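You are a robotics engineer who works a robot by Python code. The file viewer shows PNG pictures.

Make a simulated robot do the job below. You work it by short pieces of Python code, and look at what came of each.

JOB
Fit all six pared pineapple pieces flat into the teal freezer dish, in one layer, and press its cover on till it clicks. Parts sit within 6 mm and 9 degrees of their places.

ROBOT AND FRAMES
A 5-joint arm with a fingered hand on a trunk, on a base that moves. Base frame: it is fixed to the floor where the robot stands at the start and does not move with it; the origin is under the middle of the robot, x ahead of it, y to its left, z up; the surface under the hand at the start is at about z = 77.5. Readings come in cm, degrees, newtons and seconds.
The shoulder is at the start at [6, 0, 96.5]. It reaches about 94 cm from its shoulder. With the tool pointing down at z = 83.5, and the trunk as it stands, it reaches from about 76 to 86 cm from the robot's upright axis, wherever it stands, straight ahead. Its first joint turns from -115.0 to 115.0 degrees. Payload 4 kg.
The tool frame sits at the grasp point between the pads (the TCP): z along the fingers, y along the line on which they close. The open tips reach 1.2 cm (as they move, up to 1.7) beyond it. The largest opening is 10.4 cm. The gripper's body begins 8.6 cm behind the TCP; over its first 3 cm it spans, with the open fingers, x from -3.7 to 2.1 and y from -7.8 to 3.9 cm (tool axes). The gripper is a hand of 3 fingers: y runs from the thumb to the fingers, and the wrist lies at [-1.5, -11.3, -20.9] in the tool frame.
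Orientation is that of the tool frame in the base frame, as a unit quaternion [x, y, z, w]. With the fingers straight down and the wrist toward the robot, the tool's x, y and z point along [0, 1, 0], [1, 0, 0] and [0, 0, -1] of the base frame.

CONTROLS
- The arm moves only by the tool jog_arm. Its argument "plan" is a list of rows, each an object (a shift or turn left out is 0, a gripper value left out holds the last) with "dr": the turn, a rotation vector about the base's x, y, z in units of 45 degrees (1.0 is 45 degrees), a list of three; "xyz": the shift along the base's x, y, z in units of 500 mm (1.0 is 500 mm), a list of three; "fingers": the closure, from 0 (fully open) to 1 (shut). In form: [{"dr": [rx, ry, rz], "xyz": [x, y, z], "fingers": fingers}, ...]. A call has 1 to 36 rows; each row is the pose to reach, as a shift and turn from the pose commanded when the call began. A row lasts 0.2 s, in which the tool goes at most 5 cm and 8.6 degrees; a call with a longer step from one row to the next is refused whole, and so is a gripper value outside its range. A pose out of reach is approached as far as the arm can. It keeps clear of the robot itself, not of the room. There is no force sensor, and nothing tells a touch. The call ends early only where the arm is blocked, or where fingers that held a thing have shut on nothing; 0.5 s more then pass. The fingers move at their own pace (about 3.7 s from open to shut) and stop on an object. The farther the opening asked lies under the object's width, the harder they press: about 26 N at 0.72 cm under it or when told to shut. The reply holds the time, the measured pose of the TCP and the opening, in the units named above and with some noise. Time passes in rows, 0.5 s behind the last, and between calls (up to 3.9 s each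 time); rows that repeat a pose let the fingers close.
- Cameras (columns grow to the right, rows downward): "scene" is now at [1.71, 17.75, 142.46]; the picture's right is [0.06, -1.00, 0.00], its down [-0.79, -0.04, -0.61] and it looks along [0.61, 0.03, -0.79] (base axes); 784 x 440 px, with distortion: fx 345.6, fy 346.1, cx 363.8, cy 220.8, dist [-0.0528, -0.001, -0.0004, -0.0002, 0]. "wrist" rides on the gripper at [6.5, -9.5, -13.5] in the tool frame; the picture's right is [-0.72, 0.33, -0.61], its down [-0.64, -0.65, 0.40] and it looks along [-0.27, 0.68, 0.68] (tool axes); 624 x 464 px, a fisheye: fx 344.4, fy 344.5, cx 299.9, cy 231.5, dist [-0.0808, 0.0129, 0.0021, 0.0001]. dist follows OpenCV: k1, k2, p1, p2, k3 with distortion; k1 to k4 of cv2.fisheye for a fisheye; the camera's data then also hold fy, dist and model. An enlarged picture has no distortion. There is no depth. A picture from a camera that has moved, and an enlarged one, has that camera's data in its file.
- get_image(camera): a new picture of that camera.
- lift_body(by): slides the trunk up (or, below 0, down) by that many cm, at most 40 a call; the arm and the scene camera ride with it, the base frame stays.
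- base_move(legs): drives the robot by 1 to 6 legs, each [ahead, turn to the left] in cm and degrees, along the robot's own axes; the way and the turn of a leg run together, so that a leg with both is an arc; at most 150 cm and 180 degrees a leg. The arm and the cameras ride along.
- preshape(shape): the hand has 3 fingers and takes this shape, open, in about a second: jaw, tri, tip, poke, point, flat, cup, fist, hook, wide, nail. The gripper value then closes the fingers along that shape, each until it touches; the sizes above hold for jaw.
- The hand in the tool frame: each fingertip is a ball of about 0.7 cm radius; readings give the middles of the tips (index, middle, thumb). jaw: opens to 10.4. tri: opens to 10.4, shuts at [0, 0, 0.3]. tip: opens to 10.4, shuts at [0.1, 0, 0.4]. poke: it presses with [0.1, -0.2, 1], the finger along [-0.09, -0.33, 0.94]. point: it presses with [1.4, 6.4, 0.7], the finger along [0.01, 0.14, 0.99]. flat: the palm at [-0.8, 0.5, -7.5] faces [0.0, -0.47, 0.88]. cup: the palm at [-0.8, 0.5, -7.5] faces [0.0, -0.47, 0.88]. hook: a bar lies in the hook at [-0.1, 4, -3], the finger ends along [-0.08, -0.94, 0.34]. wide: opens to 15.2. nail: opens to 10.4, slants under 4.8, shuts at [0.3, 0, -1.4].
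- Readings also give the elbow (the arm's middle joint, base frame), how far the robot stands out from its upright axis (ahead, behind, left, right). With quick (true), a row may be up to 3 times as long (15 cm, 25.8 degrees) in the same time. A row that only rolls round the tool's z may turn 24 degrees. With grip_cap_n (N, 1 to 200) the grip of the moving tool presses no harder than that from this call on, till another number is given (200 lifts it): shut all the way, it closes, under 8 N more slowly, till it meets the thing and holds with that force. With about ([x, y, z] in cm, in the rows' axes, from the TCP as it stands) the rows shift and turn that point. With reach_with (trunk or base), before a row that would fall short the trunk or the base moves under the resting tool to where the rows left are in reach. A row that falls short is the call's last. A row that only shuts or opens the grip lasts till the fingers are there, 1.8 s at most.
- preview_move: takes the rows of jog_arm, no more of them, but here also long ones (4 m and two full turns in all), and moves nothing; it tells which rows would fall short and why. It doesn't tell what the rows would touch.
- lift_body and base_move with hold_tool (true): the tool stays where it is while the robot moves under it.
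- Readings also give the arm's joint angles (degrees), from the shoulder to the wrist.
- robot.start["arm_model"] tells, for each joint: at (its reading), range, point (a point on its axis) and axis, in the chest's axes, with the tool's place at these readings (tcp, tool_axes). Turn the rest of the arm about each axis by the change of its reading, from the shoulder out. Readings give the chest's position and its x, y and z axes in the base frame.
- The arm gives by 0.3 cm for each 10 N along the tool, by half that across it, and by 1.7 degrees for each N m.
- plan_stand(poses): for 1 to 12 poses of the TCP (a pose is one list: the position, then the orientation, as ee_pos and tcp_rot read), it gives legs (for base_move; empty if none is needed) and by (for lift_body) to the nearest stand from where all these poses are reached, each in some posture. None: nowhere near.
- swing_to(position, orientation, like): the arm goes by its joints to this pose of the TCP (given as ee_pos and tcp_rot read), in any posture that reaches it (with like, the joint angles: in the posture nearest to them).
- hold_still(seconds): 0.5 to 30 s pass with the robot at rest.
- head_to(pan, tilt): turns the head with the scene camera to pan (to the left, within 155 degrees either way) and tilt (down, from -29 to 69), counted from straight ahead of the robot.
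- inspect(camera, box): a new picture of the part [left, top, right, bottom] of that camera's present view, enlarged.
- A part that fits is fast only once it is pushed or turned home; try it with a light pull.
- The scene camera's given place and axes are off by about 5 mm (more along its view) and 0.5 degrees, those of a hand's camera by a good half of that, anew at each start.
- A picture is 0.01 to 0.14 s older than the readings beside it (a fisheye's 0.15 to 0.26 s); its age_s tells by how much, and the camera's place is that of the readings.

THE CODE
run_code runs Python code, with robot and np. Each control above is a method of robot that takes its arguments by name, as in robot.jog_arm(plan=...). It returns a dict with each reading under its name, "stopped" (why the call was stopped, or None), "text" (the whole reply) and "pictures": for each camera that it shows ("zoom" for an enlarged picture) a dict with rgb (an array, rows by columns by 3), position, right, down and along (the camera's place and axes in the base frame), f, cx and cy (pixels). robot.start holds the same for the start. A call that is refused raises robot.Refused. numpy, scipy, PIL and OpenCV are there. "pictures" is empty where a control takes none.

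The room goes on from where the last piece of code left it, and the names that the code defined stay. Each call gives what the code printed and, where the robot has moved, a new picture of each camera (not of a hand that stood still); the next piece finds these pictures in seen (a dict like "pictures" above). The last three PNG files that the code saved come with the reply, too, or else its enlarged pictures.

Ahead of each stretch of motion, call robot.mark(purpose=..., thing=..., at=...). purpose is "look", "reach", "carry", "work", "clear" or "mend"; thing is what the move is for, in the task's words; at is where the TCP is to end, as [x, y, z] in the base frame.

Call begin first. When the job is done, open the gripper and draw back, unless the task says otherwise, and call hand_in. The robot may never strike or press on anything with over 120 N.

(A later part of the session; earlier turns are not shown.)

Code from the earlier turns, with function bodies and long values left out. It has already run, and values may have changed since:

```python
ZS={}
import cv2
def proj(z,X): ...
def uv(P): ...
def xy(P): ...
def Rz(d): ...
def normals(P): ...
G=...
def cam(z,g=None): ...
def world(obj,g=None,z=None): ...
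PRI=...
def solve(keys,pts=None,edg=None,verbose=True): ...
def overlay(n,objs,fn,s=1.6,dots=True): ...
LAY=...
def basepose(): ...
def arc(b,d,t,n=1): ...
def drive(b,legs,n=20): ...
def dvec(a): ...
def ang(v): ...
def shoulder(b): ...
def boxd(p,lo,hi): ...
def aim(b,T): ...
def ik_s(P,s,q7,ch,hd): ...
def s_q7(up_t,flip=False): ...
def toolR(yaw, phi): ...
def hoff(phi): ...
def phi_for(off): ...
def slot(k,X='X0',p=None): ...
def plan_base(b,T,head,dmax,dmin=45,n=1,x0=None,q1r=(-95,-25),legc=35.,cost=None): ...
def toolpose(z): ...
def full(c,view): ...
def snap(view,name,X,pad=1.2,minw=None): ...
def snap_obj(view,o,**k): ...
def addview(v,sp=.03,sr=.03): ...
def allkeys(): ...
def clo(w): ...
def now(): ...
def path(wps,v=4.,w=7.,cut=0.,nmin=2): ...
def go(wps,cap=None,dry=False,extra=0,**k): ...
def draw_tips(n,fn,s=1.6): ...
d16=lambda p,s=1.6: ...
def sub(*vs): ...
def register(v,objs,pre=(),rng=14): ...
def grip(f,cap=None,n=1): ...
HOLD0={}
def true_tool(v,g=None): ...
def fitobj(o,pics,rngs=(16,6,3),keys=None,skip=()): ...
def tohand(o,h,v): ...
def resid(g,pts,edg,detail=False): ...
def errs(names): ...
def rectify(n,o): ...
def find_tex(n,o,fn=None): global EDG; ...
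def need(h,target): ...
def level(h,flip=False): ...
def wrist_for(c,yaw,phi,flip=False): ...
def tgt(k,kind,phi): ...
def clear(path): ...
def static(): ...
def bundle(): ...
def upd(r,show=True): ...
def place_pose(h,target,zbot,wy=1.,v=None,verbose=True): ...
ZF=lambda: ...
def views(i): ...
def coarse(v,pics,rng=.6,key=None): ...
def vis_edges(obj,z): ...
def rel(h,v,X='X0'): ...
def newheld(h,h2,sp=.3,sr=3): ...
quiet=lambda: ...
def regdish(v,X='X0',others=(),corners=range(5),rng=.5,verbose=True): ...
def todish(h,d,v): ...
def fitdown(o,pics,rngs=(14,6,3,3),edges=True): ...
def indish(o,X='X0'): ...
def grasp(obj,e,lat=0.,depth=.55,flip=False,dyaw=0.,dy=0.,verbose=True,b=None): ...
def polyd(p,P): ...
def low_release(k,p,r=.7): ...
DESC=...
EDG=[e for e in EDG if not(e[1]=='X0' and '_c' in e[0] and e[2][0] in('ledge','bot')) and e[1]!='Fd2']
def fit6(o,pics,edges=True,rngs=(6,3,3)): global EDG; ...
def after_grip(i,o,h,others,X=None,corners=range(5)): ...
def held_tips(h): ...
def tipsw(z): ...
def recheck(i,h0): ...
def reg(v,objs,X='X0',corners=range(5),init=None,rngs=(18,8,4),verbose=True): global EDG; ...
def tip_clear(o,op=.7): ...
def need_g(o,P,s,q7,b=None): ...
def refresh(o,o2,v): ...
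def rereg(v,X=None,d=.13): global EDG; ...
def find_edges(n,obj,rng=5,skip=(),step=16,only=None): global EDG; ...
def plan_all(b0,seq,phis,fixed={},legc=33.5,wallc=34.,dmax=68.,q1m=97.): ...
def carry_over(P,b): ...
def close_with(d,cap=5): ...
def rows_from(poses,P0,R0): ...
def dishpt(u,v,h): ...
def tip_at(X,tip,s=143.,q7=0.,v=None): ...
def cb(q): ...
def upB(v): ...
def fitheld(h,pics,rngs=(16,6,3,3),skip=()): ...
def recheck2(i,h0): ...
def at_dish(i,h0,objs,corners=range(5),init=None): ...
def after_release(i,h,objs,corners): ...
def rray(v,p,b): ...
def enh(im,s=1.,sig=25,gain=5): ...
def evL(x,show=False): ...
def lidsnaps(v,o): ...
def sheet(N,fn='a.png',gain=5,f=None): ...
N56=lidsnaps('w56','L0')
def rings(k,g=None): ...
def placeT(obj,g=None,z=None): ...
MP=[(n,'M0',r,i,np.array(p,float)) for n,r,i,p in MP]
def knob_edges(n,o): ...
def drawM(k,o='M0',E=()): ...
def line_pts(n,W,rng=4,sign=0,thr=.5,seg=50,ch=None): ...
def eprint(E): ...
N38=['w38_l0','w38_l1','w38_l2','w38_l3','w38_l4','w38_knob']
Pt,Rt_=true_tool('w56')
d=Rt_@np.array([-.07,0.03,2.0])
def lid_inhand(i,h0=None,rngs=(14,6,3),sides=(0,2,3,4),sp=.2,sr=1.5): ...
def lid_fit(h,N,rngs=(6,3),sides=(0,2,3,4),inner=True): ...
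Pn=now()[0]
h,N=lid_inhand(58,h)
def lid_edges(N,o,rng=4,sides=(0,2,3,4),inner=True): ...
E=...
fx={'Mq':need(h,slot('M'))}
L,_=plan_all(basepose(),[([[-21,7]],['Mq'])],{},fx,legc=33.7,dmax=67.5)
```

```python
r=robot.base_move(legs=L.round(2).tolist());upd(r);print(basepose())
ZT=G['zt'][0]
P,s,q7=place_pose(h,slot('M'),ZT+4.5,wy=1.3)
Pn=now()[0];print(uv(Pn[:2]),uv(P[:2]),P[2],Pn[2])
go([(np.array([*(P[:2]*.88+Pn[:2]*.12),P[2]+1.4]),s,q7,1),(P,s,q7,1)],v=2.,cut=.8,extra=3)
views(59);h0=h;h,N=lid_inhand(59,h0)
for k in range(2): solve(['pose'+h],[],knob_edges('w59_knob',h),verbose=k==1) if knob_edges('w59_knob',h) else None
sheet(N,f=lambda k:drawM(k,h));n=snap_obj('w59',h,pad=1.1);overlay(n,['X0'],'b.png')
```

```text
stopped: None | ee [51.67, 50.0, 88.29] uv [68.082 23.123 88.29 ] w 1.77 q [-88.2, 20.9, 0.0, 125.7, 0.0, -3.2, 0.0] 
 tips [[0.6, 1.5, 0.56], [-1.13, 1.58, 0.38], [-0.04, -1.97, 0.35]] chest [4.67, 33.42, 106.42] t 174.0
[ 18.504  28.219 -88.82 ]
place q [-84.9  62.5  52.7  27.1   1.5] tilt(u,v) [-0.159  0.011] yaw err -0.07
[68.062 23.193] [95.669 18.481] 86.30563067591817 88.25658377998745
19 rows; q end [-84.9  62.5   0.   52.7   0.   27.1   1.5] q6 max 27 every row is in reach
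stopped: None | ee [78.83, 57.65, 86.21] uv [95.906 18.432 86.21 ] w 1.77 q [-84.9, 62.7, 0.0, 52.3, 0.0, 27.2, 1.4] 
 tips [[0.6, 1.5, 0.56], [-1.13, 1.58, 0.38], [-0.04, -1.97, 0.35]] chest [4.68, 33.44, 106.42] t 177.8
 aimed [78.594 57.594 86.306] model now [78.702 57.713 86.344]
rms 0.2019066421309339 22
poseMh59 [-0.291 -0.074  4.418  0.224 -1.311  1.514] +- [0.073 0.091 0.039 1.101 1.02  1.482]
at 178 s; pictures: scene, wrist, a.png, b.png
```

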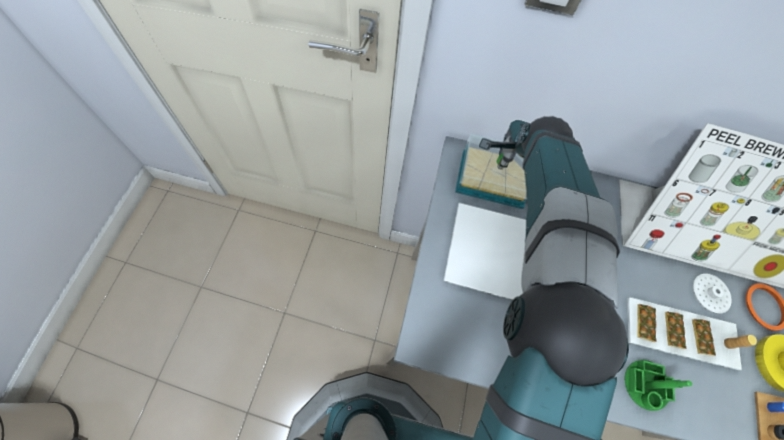

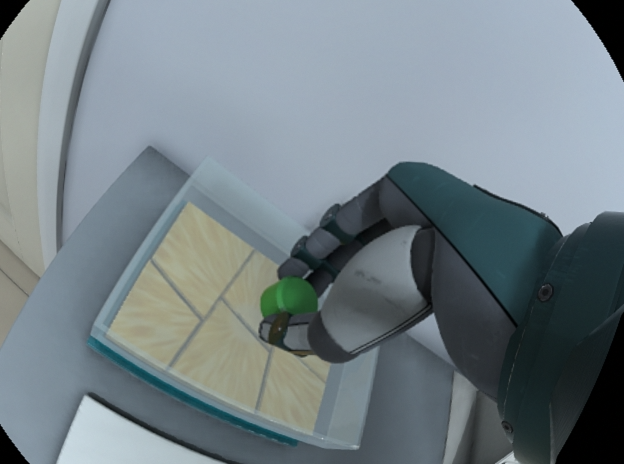

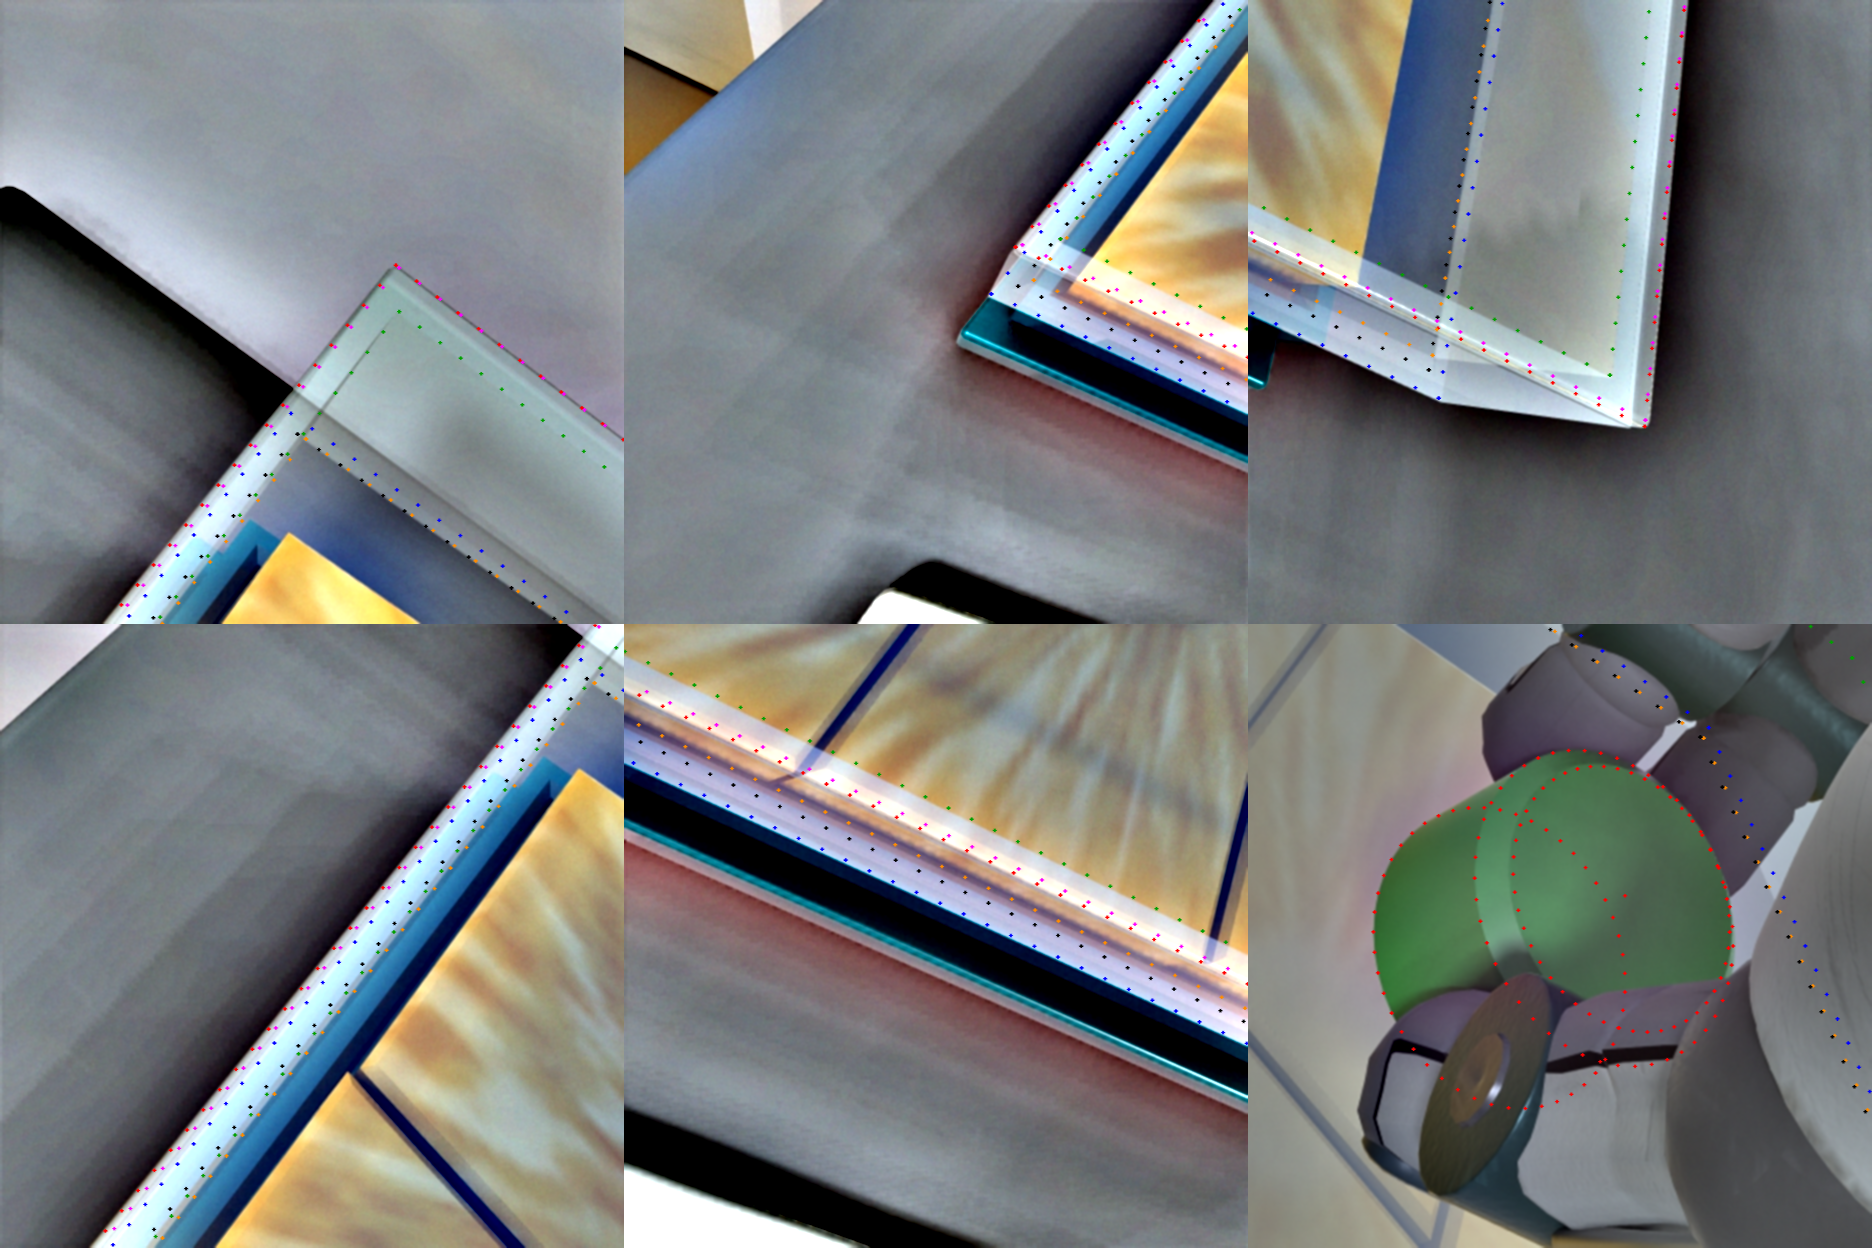

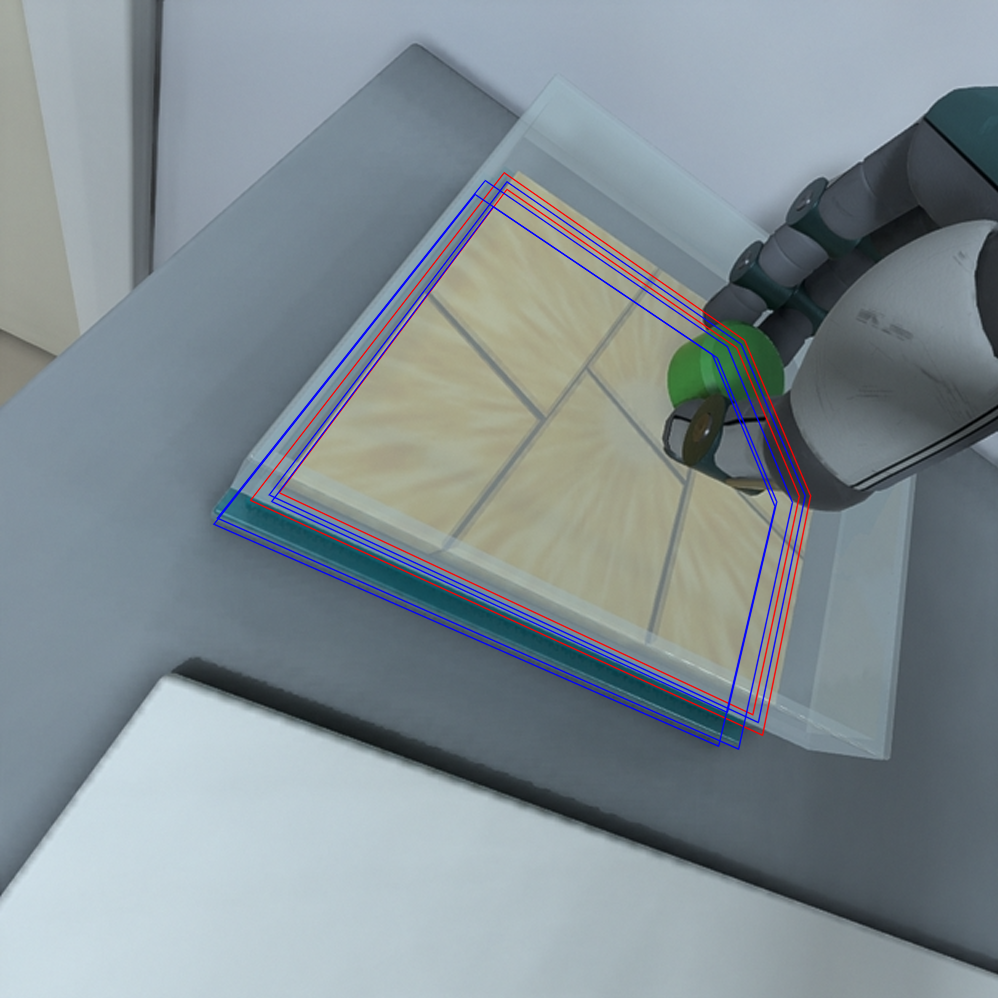

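```python
G['pose'+h]=G['pose'+h0].copy();lid_fit(h,N,rngs=(5,3))
def reg_thru(v,objs=('Dd','Ed','Fd','Cd'),init=None):
    global EDG
    if init: G['view'+v]=G['view'+init].copy()
    pics=[(snap_obj(v,o),o) for o in objs];pics=[p for p in pics if p[0]]
    for k in range(3):
        EDG=[e for e in EDG if ZS[e[0]]['view']!=v]
        for m,o in pics: find_tex(m,o)
        solve(['view'+v],[],[e for e in sub(v) if e[1][1]!='h'],verbose=k==2)
    errs([p[0] for p in pics])
reg_thru('w59')
def relM(h,v):
    Rh,t,_=level(h);Pt,Rt_=true_tool(v);R=Rt_@Rh;p=Pt+Rt_@t;x=G['poseX0'];Rx=Rz(x[2]);e=Rx.T@R
    B=(rings('M')['bot']@R.T+p-[x[0],x[1],ZT])@Rx
    print('cover off',Rx[:2,:2].T@(p[:2]-x[:2]),'yaw %.2f'%ang(e[:,0]),'bottom over table %.2f'%(p[2]-ZT),'lean',np.degrees(e[:2,2]),'corner heights',B[:,2])
relM(h,'w59')
def drawX(k,objs=('X0',)):
    z=ZS[k];im=enh(z['rgb'],sig=60,gain=2.5);c=cam(z)
    for o in objs:
      for a,b in world(o,None,z).items():
        if a in('floor','in') or (o[1]=='d' and a!='sh'): continue
        p=proj(c,b);m=len(p);p=np.concatenate([np.linspace(p[i],p[(i+1)%m],max(2,int(np.linalg.norm(p[i]-p[(i+1)%m])/25))) for i in range(m)])
        for q in p:
            if 0<=q[0]<624 and 0<=q[1]<624: cv2.circle(im,tuple(int(round(v*16)) for v in q),20,{'out':(255,0,0),'ct':(255,0,255),'bot':(0,0,255),'ledge':(255,255,0)}.get(a,(0,0,0)),-1,cv2.LINE_AA,4)
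    return im
def dishsnaps(v):
    W=world('X0')['out'];return [snap(v,'x%d'%i,np.array([p]),minw=48) for i,p in enumerate([W[0],W[4],W[3],(W[0]+W[4])/2,(W[3]+W[4])/2,W[3]*.6+W[2]*.4])]
NX=dishsnaps('w59');sheet(NX,f=lambda k:drawX(k,('X0','Dd','Ed','Cd')))
```

```text
rms 0.5572452871321703 159
poseMh59 [-0.284 -0.114  4.366  0.233 -1.414  1.451] +- [0.001 0.002 0.003 0.027 0.026 0.013]
l0:top0 1.1(4) l0:ib0 -0.3(5) l0:sh4 -0.0(7) l0:ic4 -0.1(3) l4:bot3 -0.5(4) l4:it3 0.4(2) l4:sh4 0.1(5) l4:ic4 -0.0(6) l3:top2 0.1(7) l3:ib2 0.1(6) l3:bot3 -0.6(3) l3:it3 0.0(7) m4:sh4 0.1(15) m4:ic4 0.1(13) m3:bot3 -0.5(13) m3:it3 0.4(13) m0:top0 -0.8(12) m0:ib0 -0.4(11)
knob 17 rms 0.83
level s,q7 [142.387   1.902]
Traceback (most recent call last):
  File "code100", line 9, in reg_thru
    solve(['view'+v],[],[e for e in sub(v) if e[1][1]!='h'],verbose=k==2)
    ~~~~~^^^^^^^^^^^^^^^^^^^^^^^^^^^^^^^^^^^^^^^^^^^^^^^^^^^^^^^^^^^^^^^^
  File "code9", line 88, in solve
    s=least_squares(f,x,method='lm',max_nfev=8*(len(x)+1));robust[0]=True
  File "code9", line 85, in f
    g=un(x);r=resid(g,pts,edg);r=np.sign(r)*np.sqrt(4*np.log1p(r*r/4))  if robust[0] else r
              ~~~~~^^^^^^^^^^^
  File "code21", line 17, in resid
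    return out if detail else np.concatenate(out)
                              ~~~~~~~~~~~~~~^^^^^
ValueError: need at least one array to concatenate
at 178 s; pictures: 706_zoom.png, 707_zoom.png, 708_zoom.png
```

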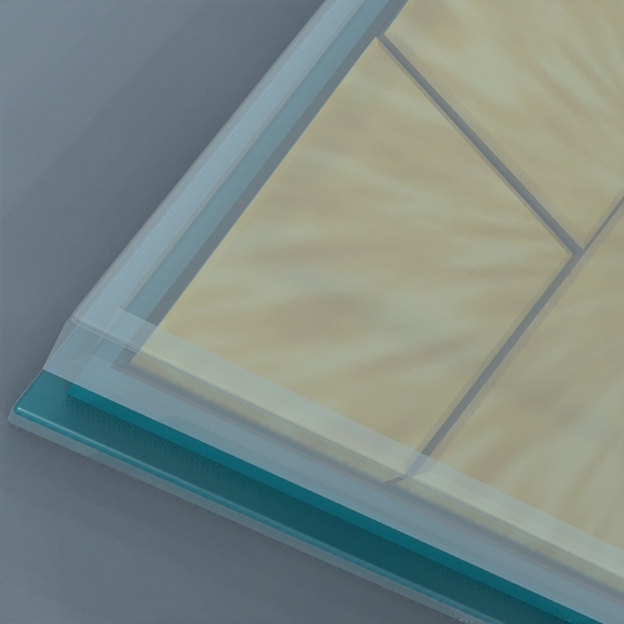

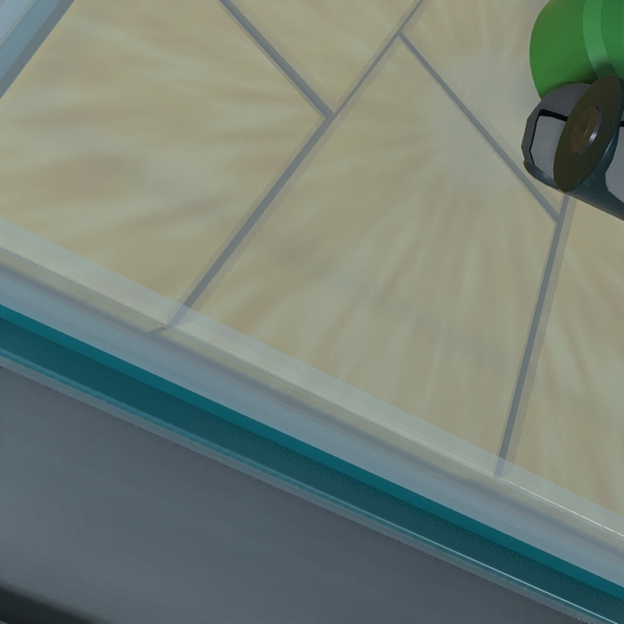

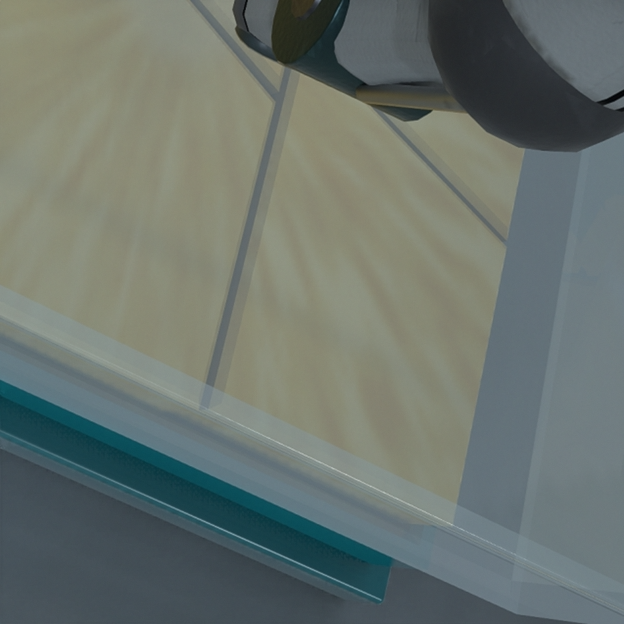

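```python
def relM(h,v):
    Rh,t,_=level(h);Pt,Rt_=true_tool(v);R=Rt_@Rh;p=Pt+Rt_@t;x=G['poseX0'];Rx=Rz(x[2]);e=Rx.T@R
    B=(rings('M')['bot']@R.T+p-[x[0],x[1],ZT])@Rx
    print('cover off',Rx[:2,:2].T@(p[:2]-x[:2]),'yaw %.2f'%ang(e[:,0]),'bottom over table %.2f'%(p[2]-ZT),'lean',np.degrees(e[:2,2]),'corner heights',B[:,2])
relM(h,'w59')
def drawX(k,objs=('X0',)):
    z=ZS[k];im=enh(z['rgb'],sig=60,gain=2.5);c=cam(z)
    for o in objs:
      for a,b in world(o,None,z).items():
        if a in('floor','in') or (o[1]=='d' and a!='sh'): continue
        p=proj(c,b);m=len(p);p=np.concatenate([np.linspace(p[i],p[(i+1)%m],max(2,int(np.linalg.norm(p[i]-p[(i+1)%m])/25))) for i in range(m)])
        for q in p:
            if 0<=q[0]<624 and 0<=q[1]<624: cv2.circle(im,tuple(int(round(v*16)) for v in q),20,{'out':(255,0,0),'ct':(255,0,255),'bot':(0,0,255),'ledge':(255,255,0)}.get(a,(0,0,0)),-1,cv2.LINE_AA,4)
    return im
def dishsnaps(v):
    W=world('X0')['out'];return [snap(v,'x%d'%i,np.array([p]),minw=48) for i,p in enumerate([W[0],W[4],W[3],(W[0]+W[4])/2,(W[3]+W[4])/2,W[3]*.6+W[2]*.4])]
NX=dishsnaps('w59');sheet(NX,f=lambda k:drawX(k,('X0','Dd','Ed','Cd')))
```

```text
cover off [0.245 0.052] yaw 0.22 bottom over table 4.35 lean [-0.127  0.312] corner heights [4.323 4.387 4.404 4.386 4.295]
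at 178 s; pictures: a.png
```

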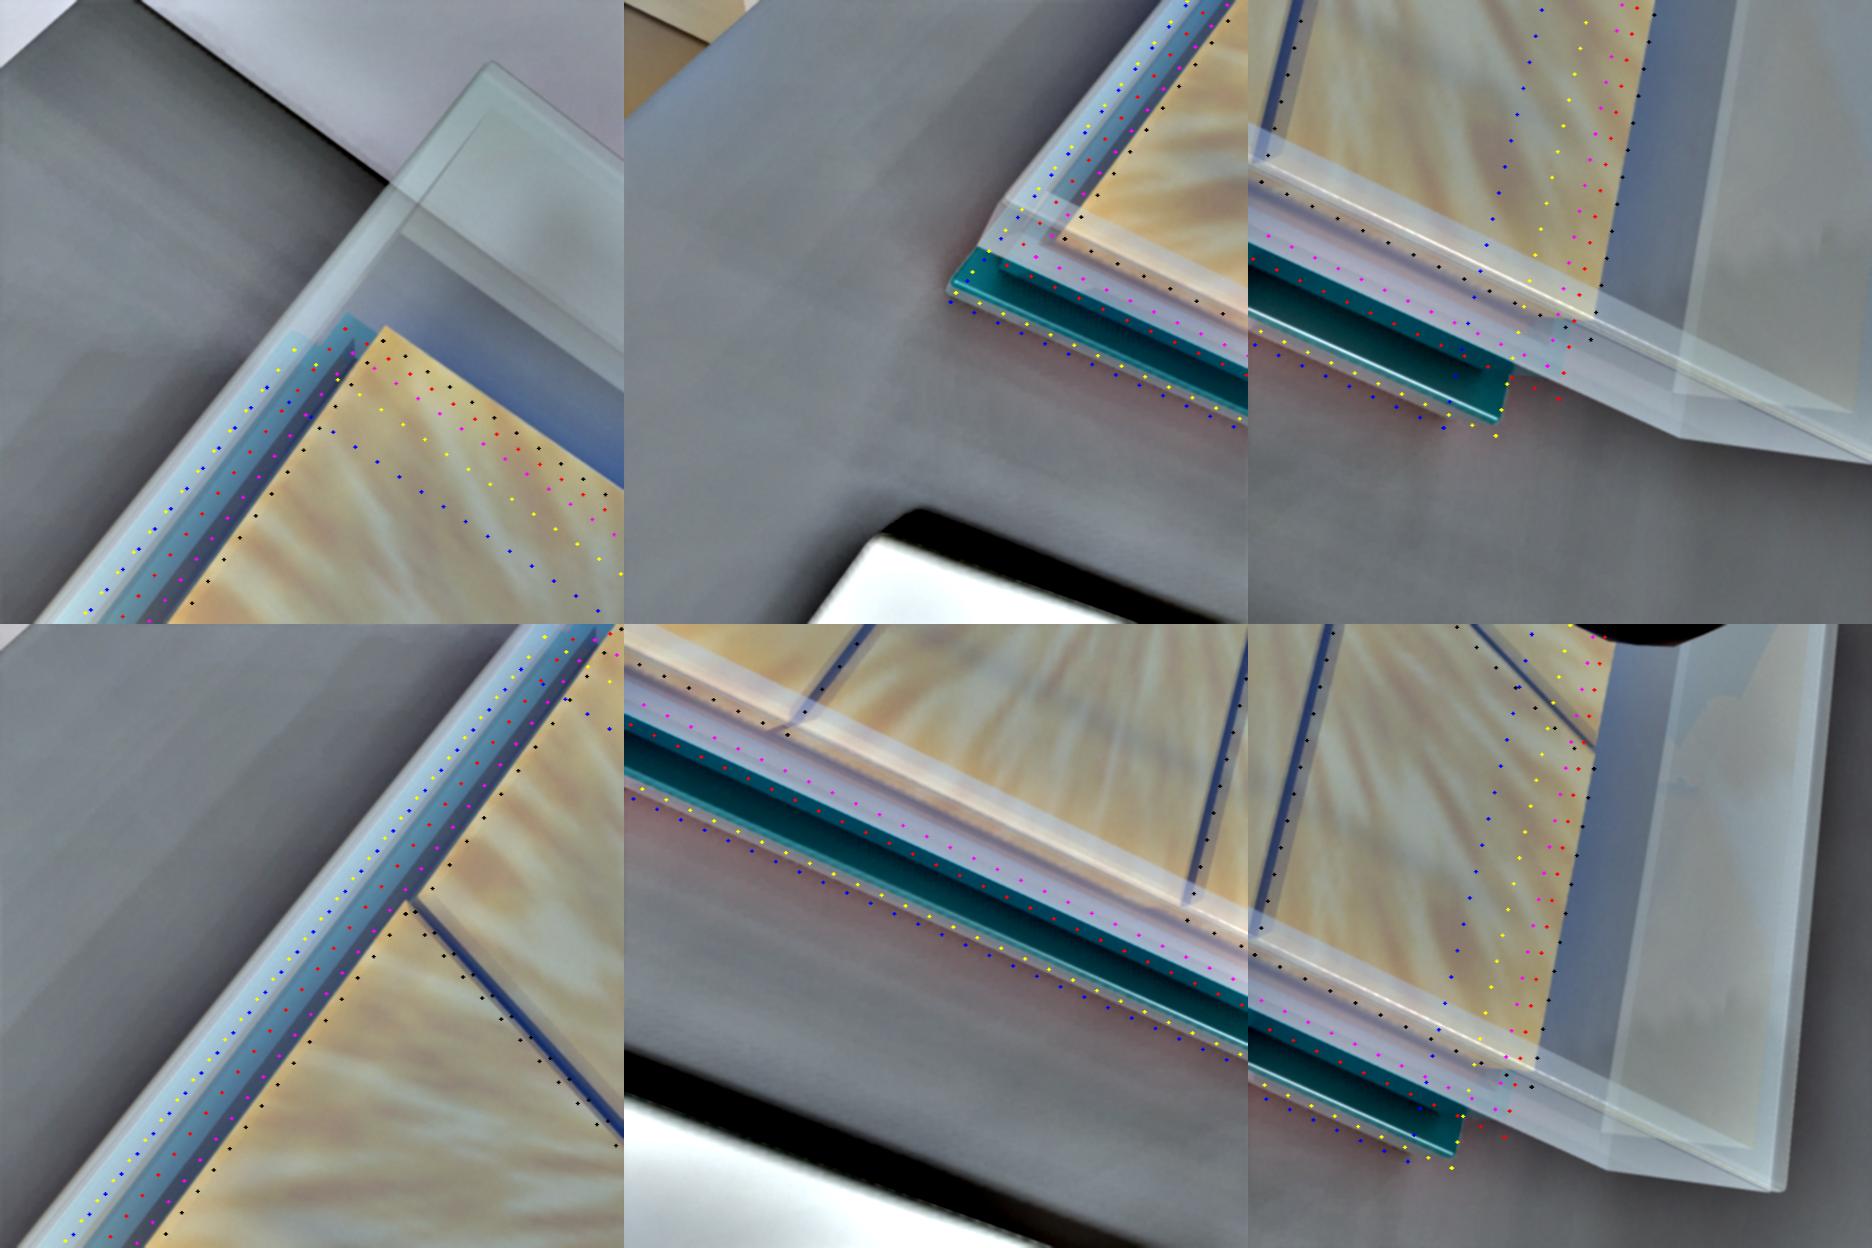

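```python
def yellow_edges(NX,rng):
    E=[];Rx=Rz(G['poseX0'][2])[:2,:2]
    for n in NX:
        z=ZS[n];im=z['rgb'].astype(np.float32);z['gy']=np.ascontiguousarray(im[...,0]-im[...,2]);c=cam(z)
        for o,dirs in (('Dd',[(1,0),(0,1)]),('Ed',[(0,1)]),('Cd',[(0,-1)])):
            W=world(o);nr=normals(W['sh'][:,:2]);m=len(nr)
            for d in dirs:
                i=np.argmax(nr@Rx@d);j=(i+1)%m;cp=c['position'];a=max(('sh','top'),key=lambda a:(W[a][i,:2]-cp[:2])@nr[i]/(cp[2]-W[a][i,2]))
                Q=line_pts(n,W[a][[i,j]],rng,thr=3)
                if Q: E.append((n,o,(a,i),(a,j),np.array(Q),1.2))
        del z['gy']
    return E
def dish_edges(NX,rng,L=(('out',4),('ct',4),('bot',3))):
    E=[];W=world('X0')
    for n in NX:
        for a,i in L:
            Q=line_pts(n,W[a][[i,(i+1)%5]],rng)
            if Q: E.append((n,'X0',(a,i),(a,(i+1)%5),np.array(Q),1. if a!='bot' else 2.))
    return E
def tex_thru(v,objs):
    global EDG
    E=[]
    for o in objs:
        n=v+'_'+o
        if n not in ZS: snap_obj(v,o)
        z=ZS[n]
        if 'raw' not in z: z['raw']=z['rgb'];z['rgb']=np.clip((z['rgb'].astype(float)-[62,75,82])*1.8,0,255).astype(np.uint8)
        find_tex(n,o);E+=[e[:5]+(e[5]*2,) for e in EDG if e[0]==n and e[2][0]=='pt']
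    return E
def reg_thru(v,NX,L=(('out',4),('ct',4),('bot',3))):
    for r in (18,6): solve(['view'+v],[],yellow_edges(NX,r),verbose=False)
    for r in (4,3):
        T=tex_thru(v,('Dd','Ed','Fd','Cd'));E=yellow_edges(NX,r)+dish_edges(NX,r,L);solve(['view'+v],[],E+T,verbose=r==3)
    eprint(E);errs([v+'_'+o for o in('Dd','Ed','Fd','Cd') if any(e[0]==v+'_'+o for e in EDG)])
reg_thru('w59',NX);relM(h,'w59');sheet(NX,f=lambda k:drawX(k,('X0','Dd','Ed','Cd')))
```

```text
rms 0.4688503628109834 680
vieww59 [ 0.005 -0.112 -0.036 -0.048  0.268 -0.147] +- [0.019 0.013 0.013 0.032 0.057 0.018]
x0:sh2 0.2(5) x0:sh1 1.9(6) x1:sh3 -0.0(4) x2:sh3 0.0(5) x3:sh1 0.8(5) x3:sh3 0.2(7) x5:sh3 -0.2(5) x0:out4 0.6(5) x0:ct4 0.5(6) x1:ct4 -0.6(5) x3:out4 -0.5(14) x3:ct4 -0.5(14) x5:bot3 3.2(1)
w59_Dd  tex 198 rms 0.53
w59_Ed  tex 110 rms 1.30
w59_Fd  tex 151 rms 0.96
w59_Cd  tex 133 rms 0.88
cover off [ 0.101 -0.052] yaw 0.08 bottom over table 4.27 lean [0.136 0.241] corner heights [4.218 4.267 4.299 4.318 4.248]
at 178 s; pictures: a.png
```

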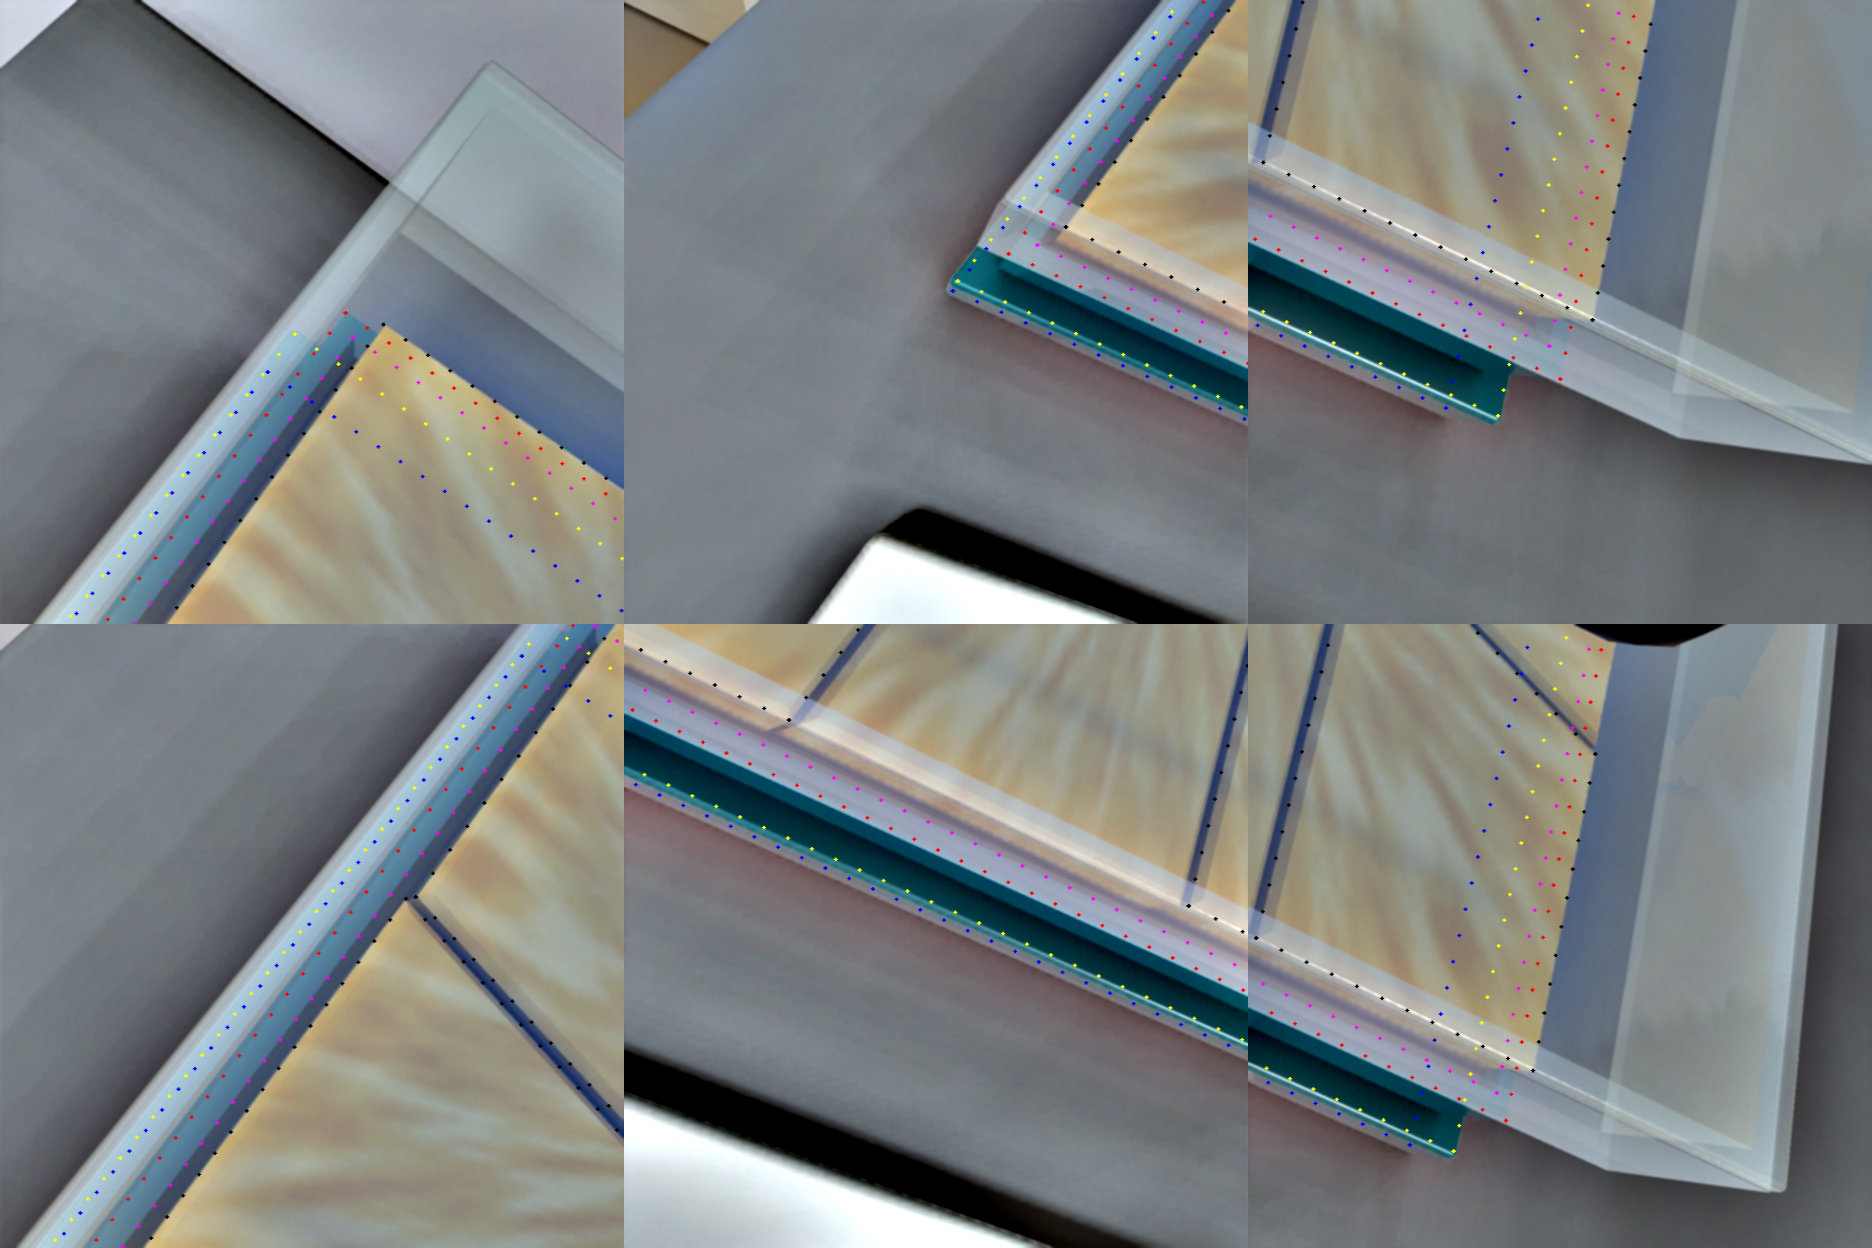

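```python
def nudge(du,dv,dz,n=4,extra=3,cap=None):
    d=np.array([*xy([du,dv]),dz])/50;t=(1-np.cos(np.pi*(np.arange(n)+1)/n))/2
    r=robot.jog_arm(plan=[{'xyz':(d*a).tolist()} for a in list(t)+[1]*extra],**({'grip_cap_n':cap} if cap else {}));upd(r);return r
def measure(i,h0,rngs=(5,3),L=(('out',4),('ct',4)),inner=True):
    views(i);v='w%d'%i;h,N=lid_inhand(i,h0,sp=.15,sr=1.);lid_fit(h,N,rngs=rngs,inner=inner);NX=dishsnaps(v);G['view'+v]=G['vieww%d'%(i-1)]*.5;reg_thru(v,NX,L);relM(h,v)
    sheet(N,'a.png',f=lambda k:drawM(k,h));sheet(NX,'b.png',f=lambda k:drawX(k,('X0','Dd','Ed','Cd')));return h
nudge(-.10,.05,-1.38,n=4)
h=measure(60,h)
```

```text
stopped: None | ee [78.53, 57.56, 85.03] uv [95.596 18.479 85.03 ] w 1.77 q [-84.9, 63.4, 0.0, 53.2, 0.0, 25.6, 1.3] 
 tips [[0.6, 1.5, 0.56], [-1.13, 1.58, 0.38], [-0.04, -1.97, 0.35]] chest [4.68, 33.44, 106.42] t 179.3
rms 0.803768195524689 161
poseMh60 [-0.283 -0.126  4.376  0.479 -1.386  1.457] +- [0.001 0.002 0.003 0.031 0.025 0.013]
l0:top0 -0.7(4) l0:ib0 2.5(5) l0:sh4 -0.2(7) l0:ic4 -0.1(3) l4:bot3 0.2(4) l4:it3 -0.3(2) l4:sh4 -0.2(5) l4:ic4 -0.2(6) l3:top2 0.2(7) l3:ib2 -0.1(6) l3:bot3 0.4(3) l3:it3 -0.3(7) m4:sh4 0.1(15) m4:ic4 0.3(13) m3:bot3 0.4(13) m3:it3 -0.2(13) m0:top0 -0.8(12) m0:ib0 2.4(11)
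knob 19 rms 0.67
level s,q7 [142.142   1.841]
rms 0.4891308814419 650
vieww60 [-0.    -0.023  0.084  0.028  0.276 -0.118] +- [0.017 0.012 0.012 0.03  0.055 0.018]
x0:sh2 -0.1(5) x0:sh1 0.9(6) x1:sh3 -0.6(4) x2:sh3 -0.4(4) x3:sh1 0.6(5) x3:sh3 -0.3(7) x5:sh3 -0.7(5) x0:out4 0.8(5) x0:ct4 -0.5(5) x1:out4 0.8(5) x1:ct4 -1.2(5) x3:out4 1.0(14) x3:ct4 -0.9(14)
w60_Dd  tex 200 rms 0.62
w60_Ed  tex 107 rms 1.13
w60_Fd  tex 131 rms 1.14
w60_Cd  tex 122 rms 0.67
cover off [-0.114 -0.111] yaw 0.04 bottom over table 2.98 lean [0.384 0.202] corner heights [2.908 2.949 2.996 3.051 2.993]
at 179 s; pictures: scene, wrist, a.png, b.png
```

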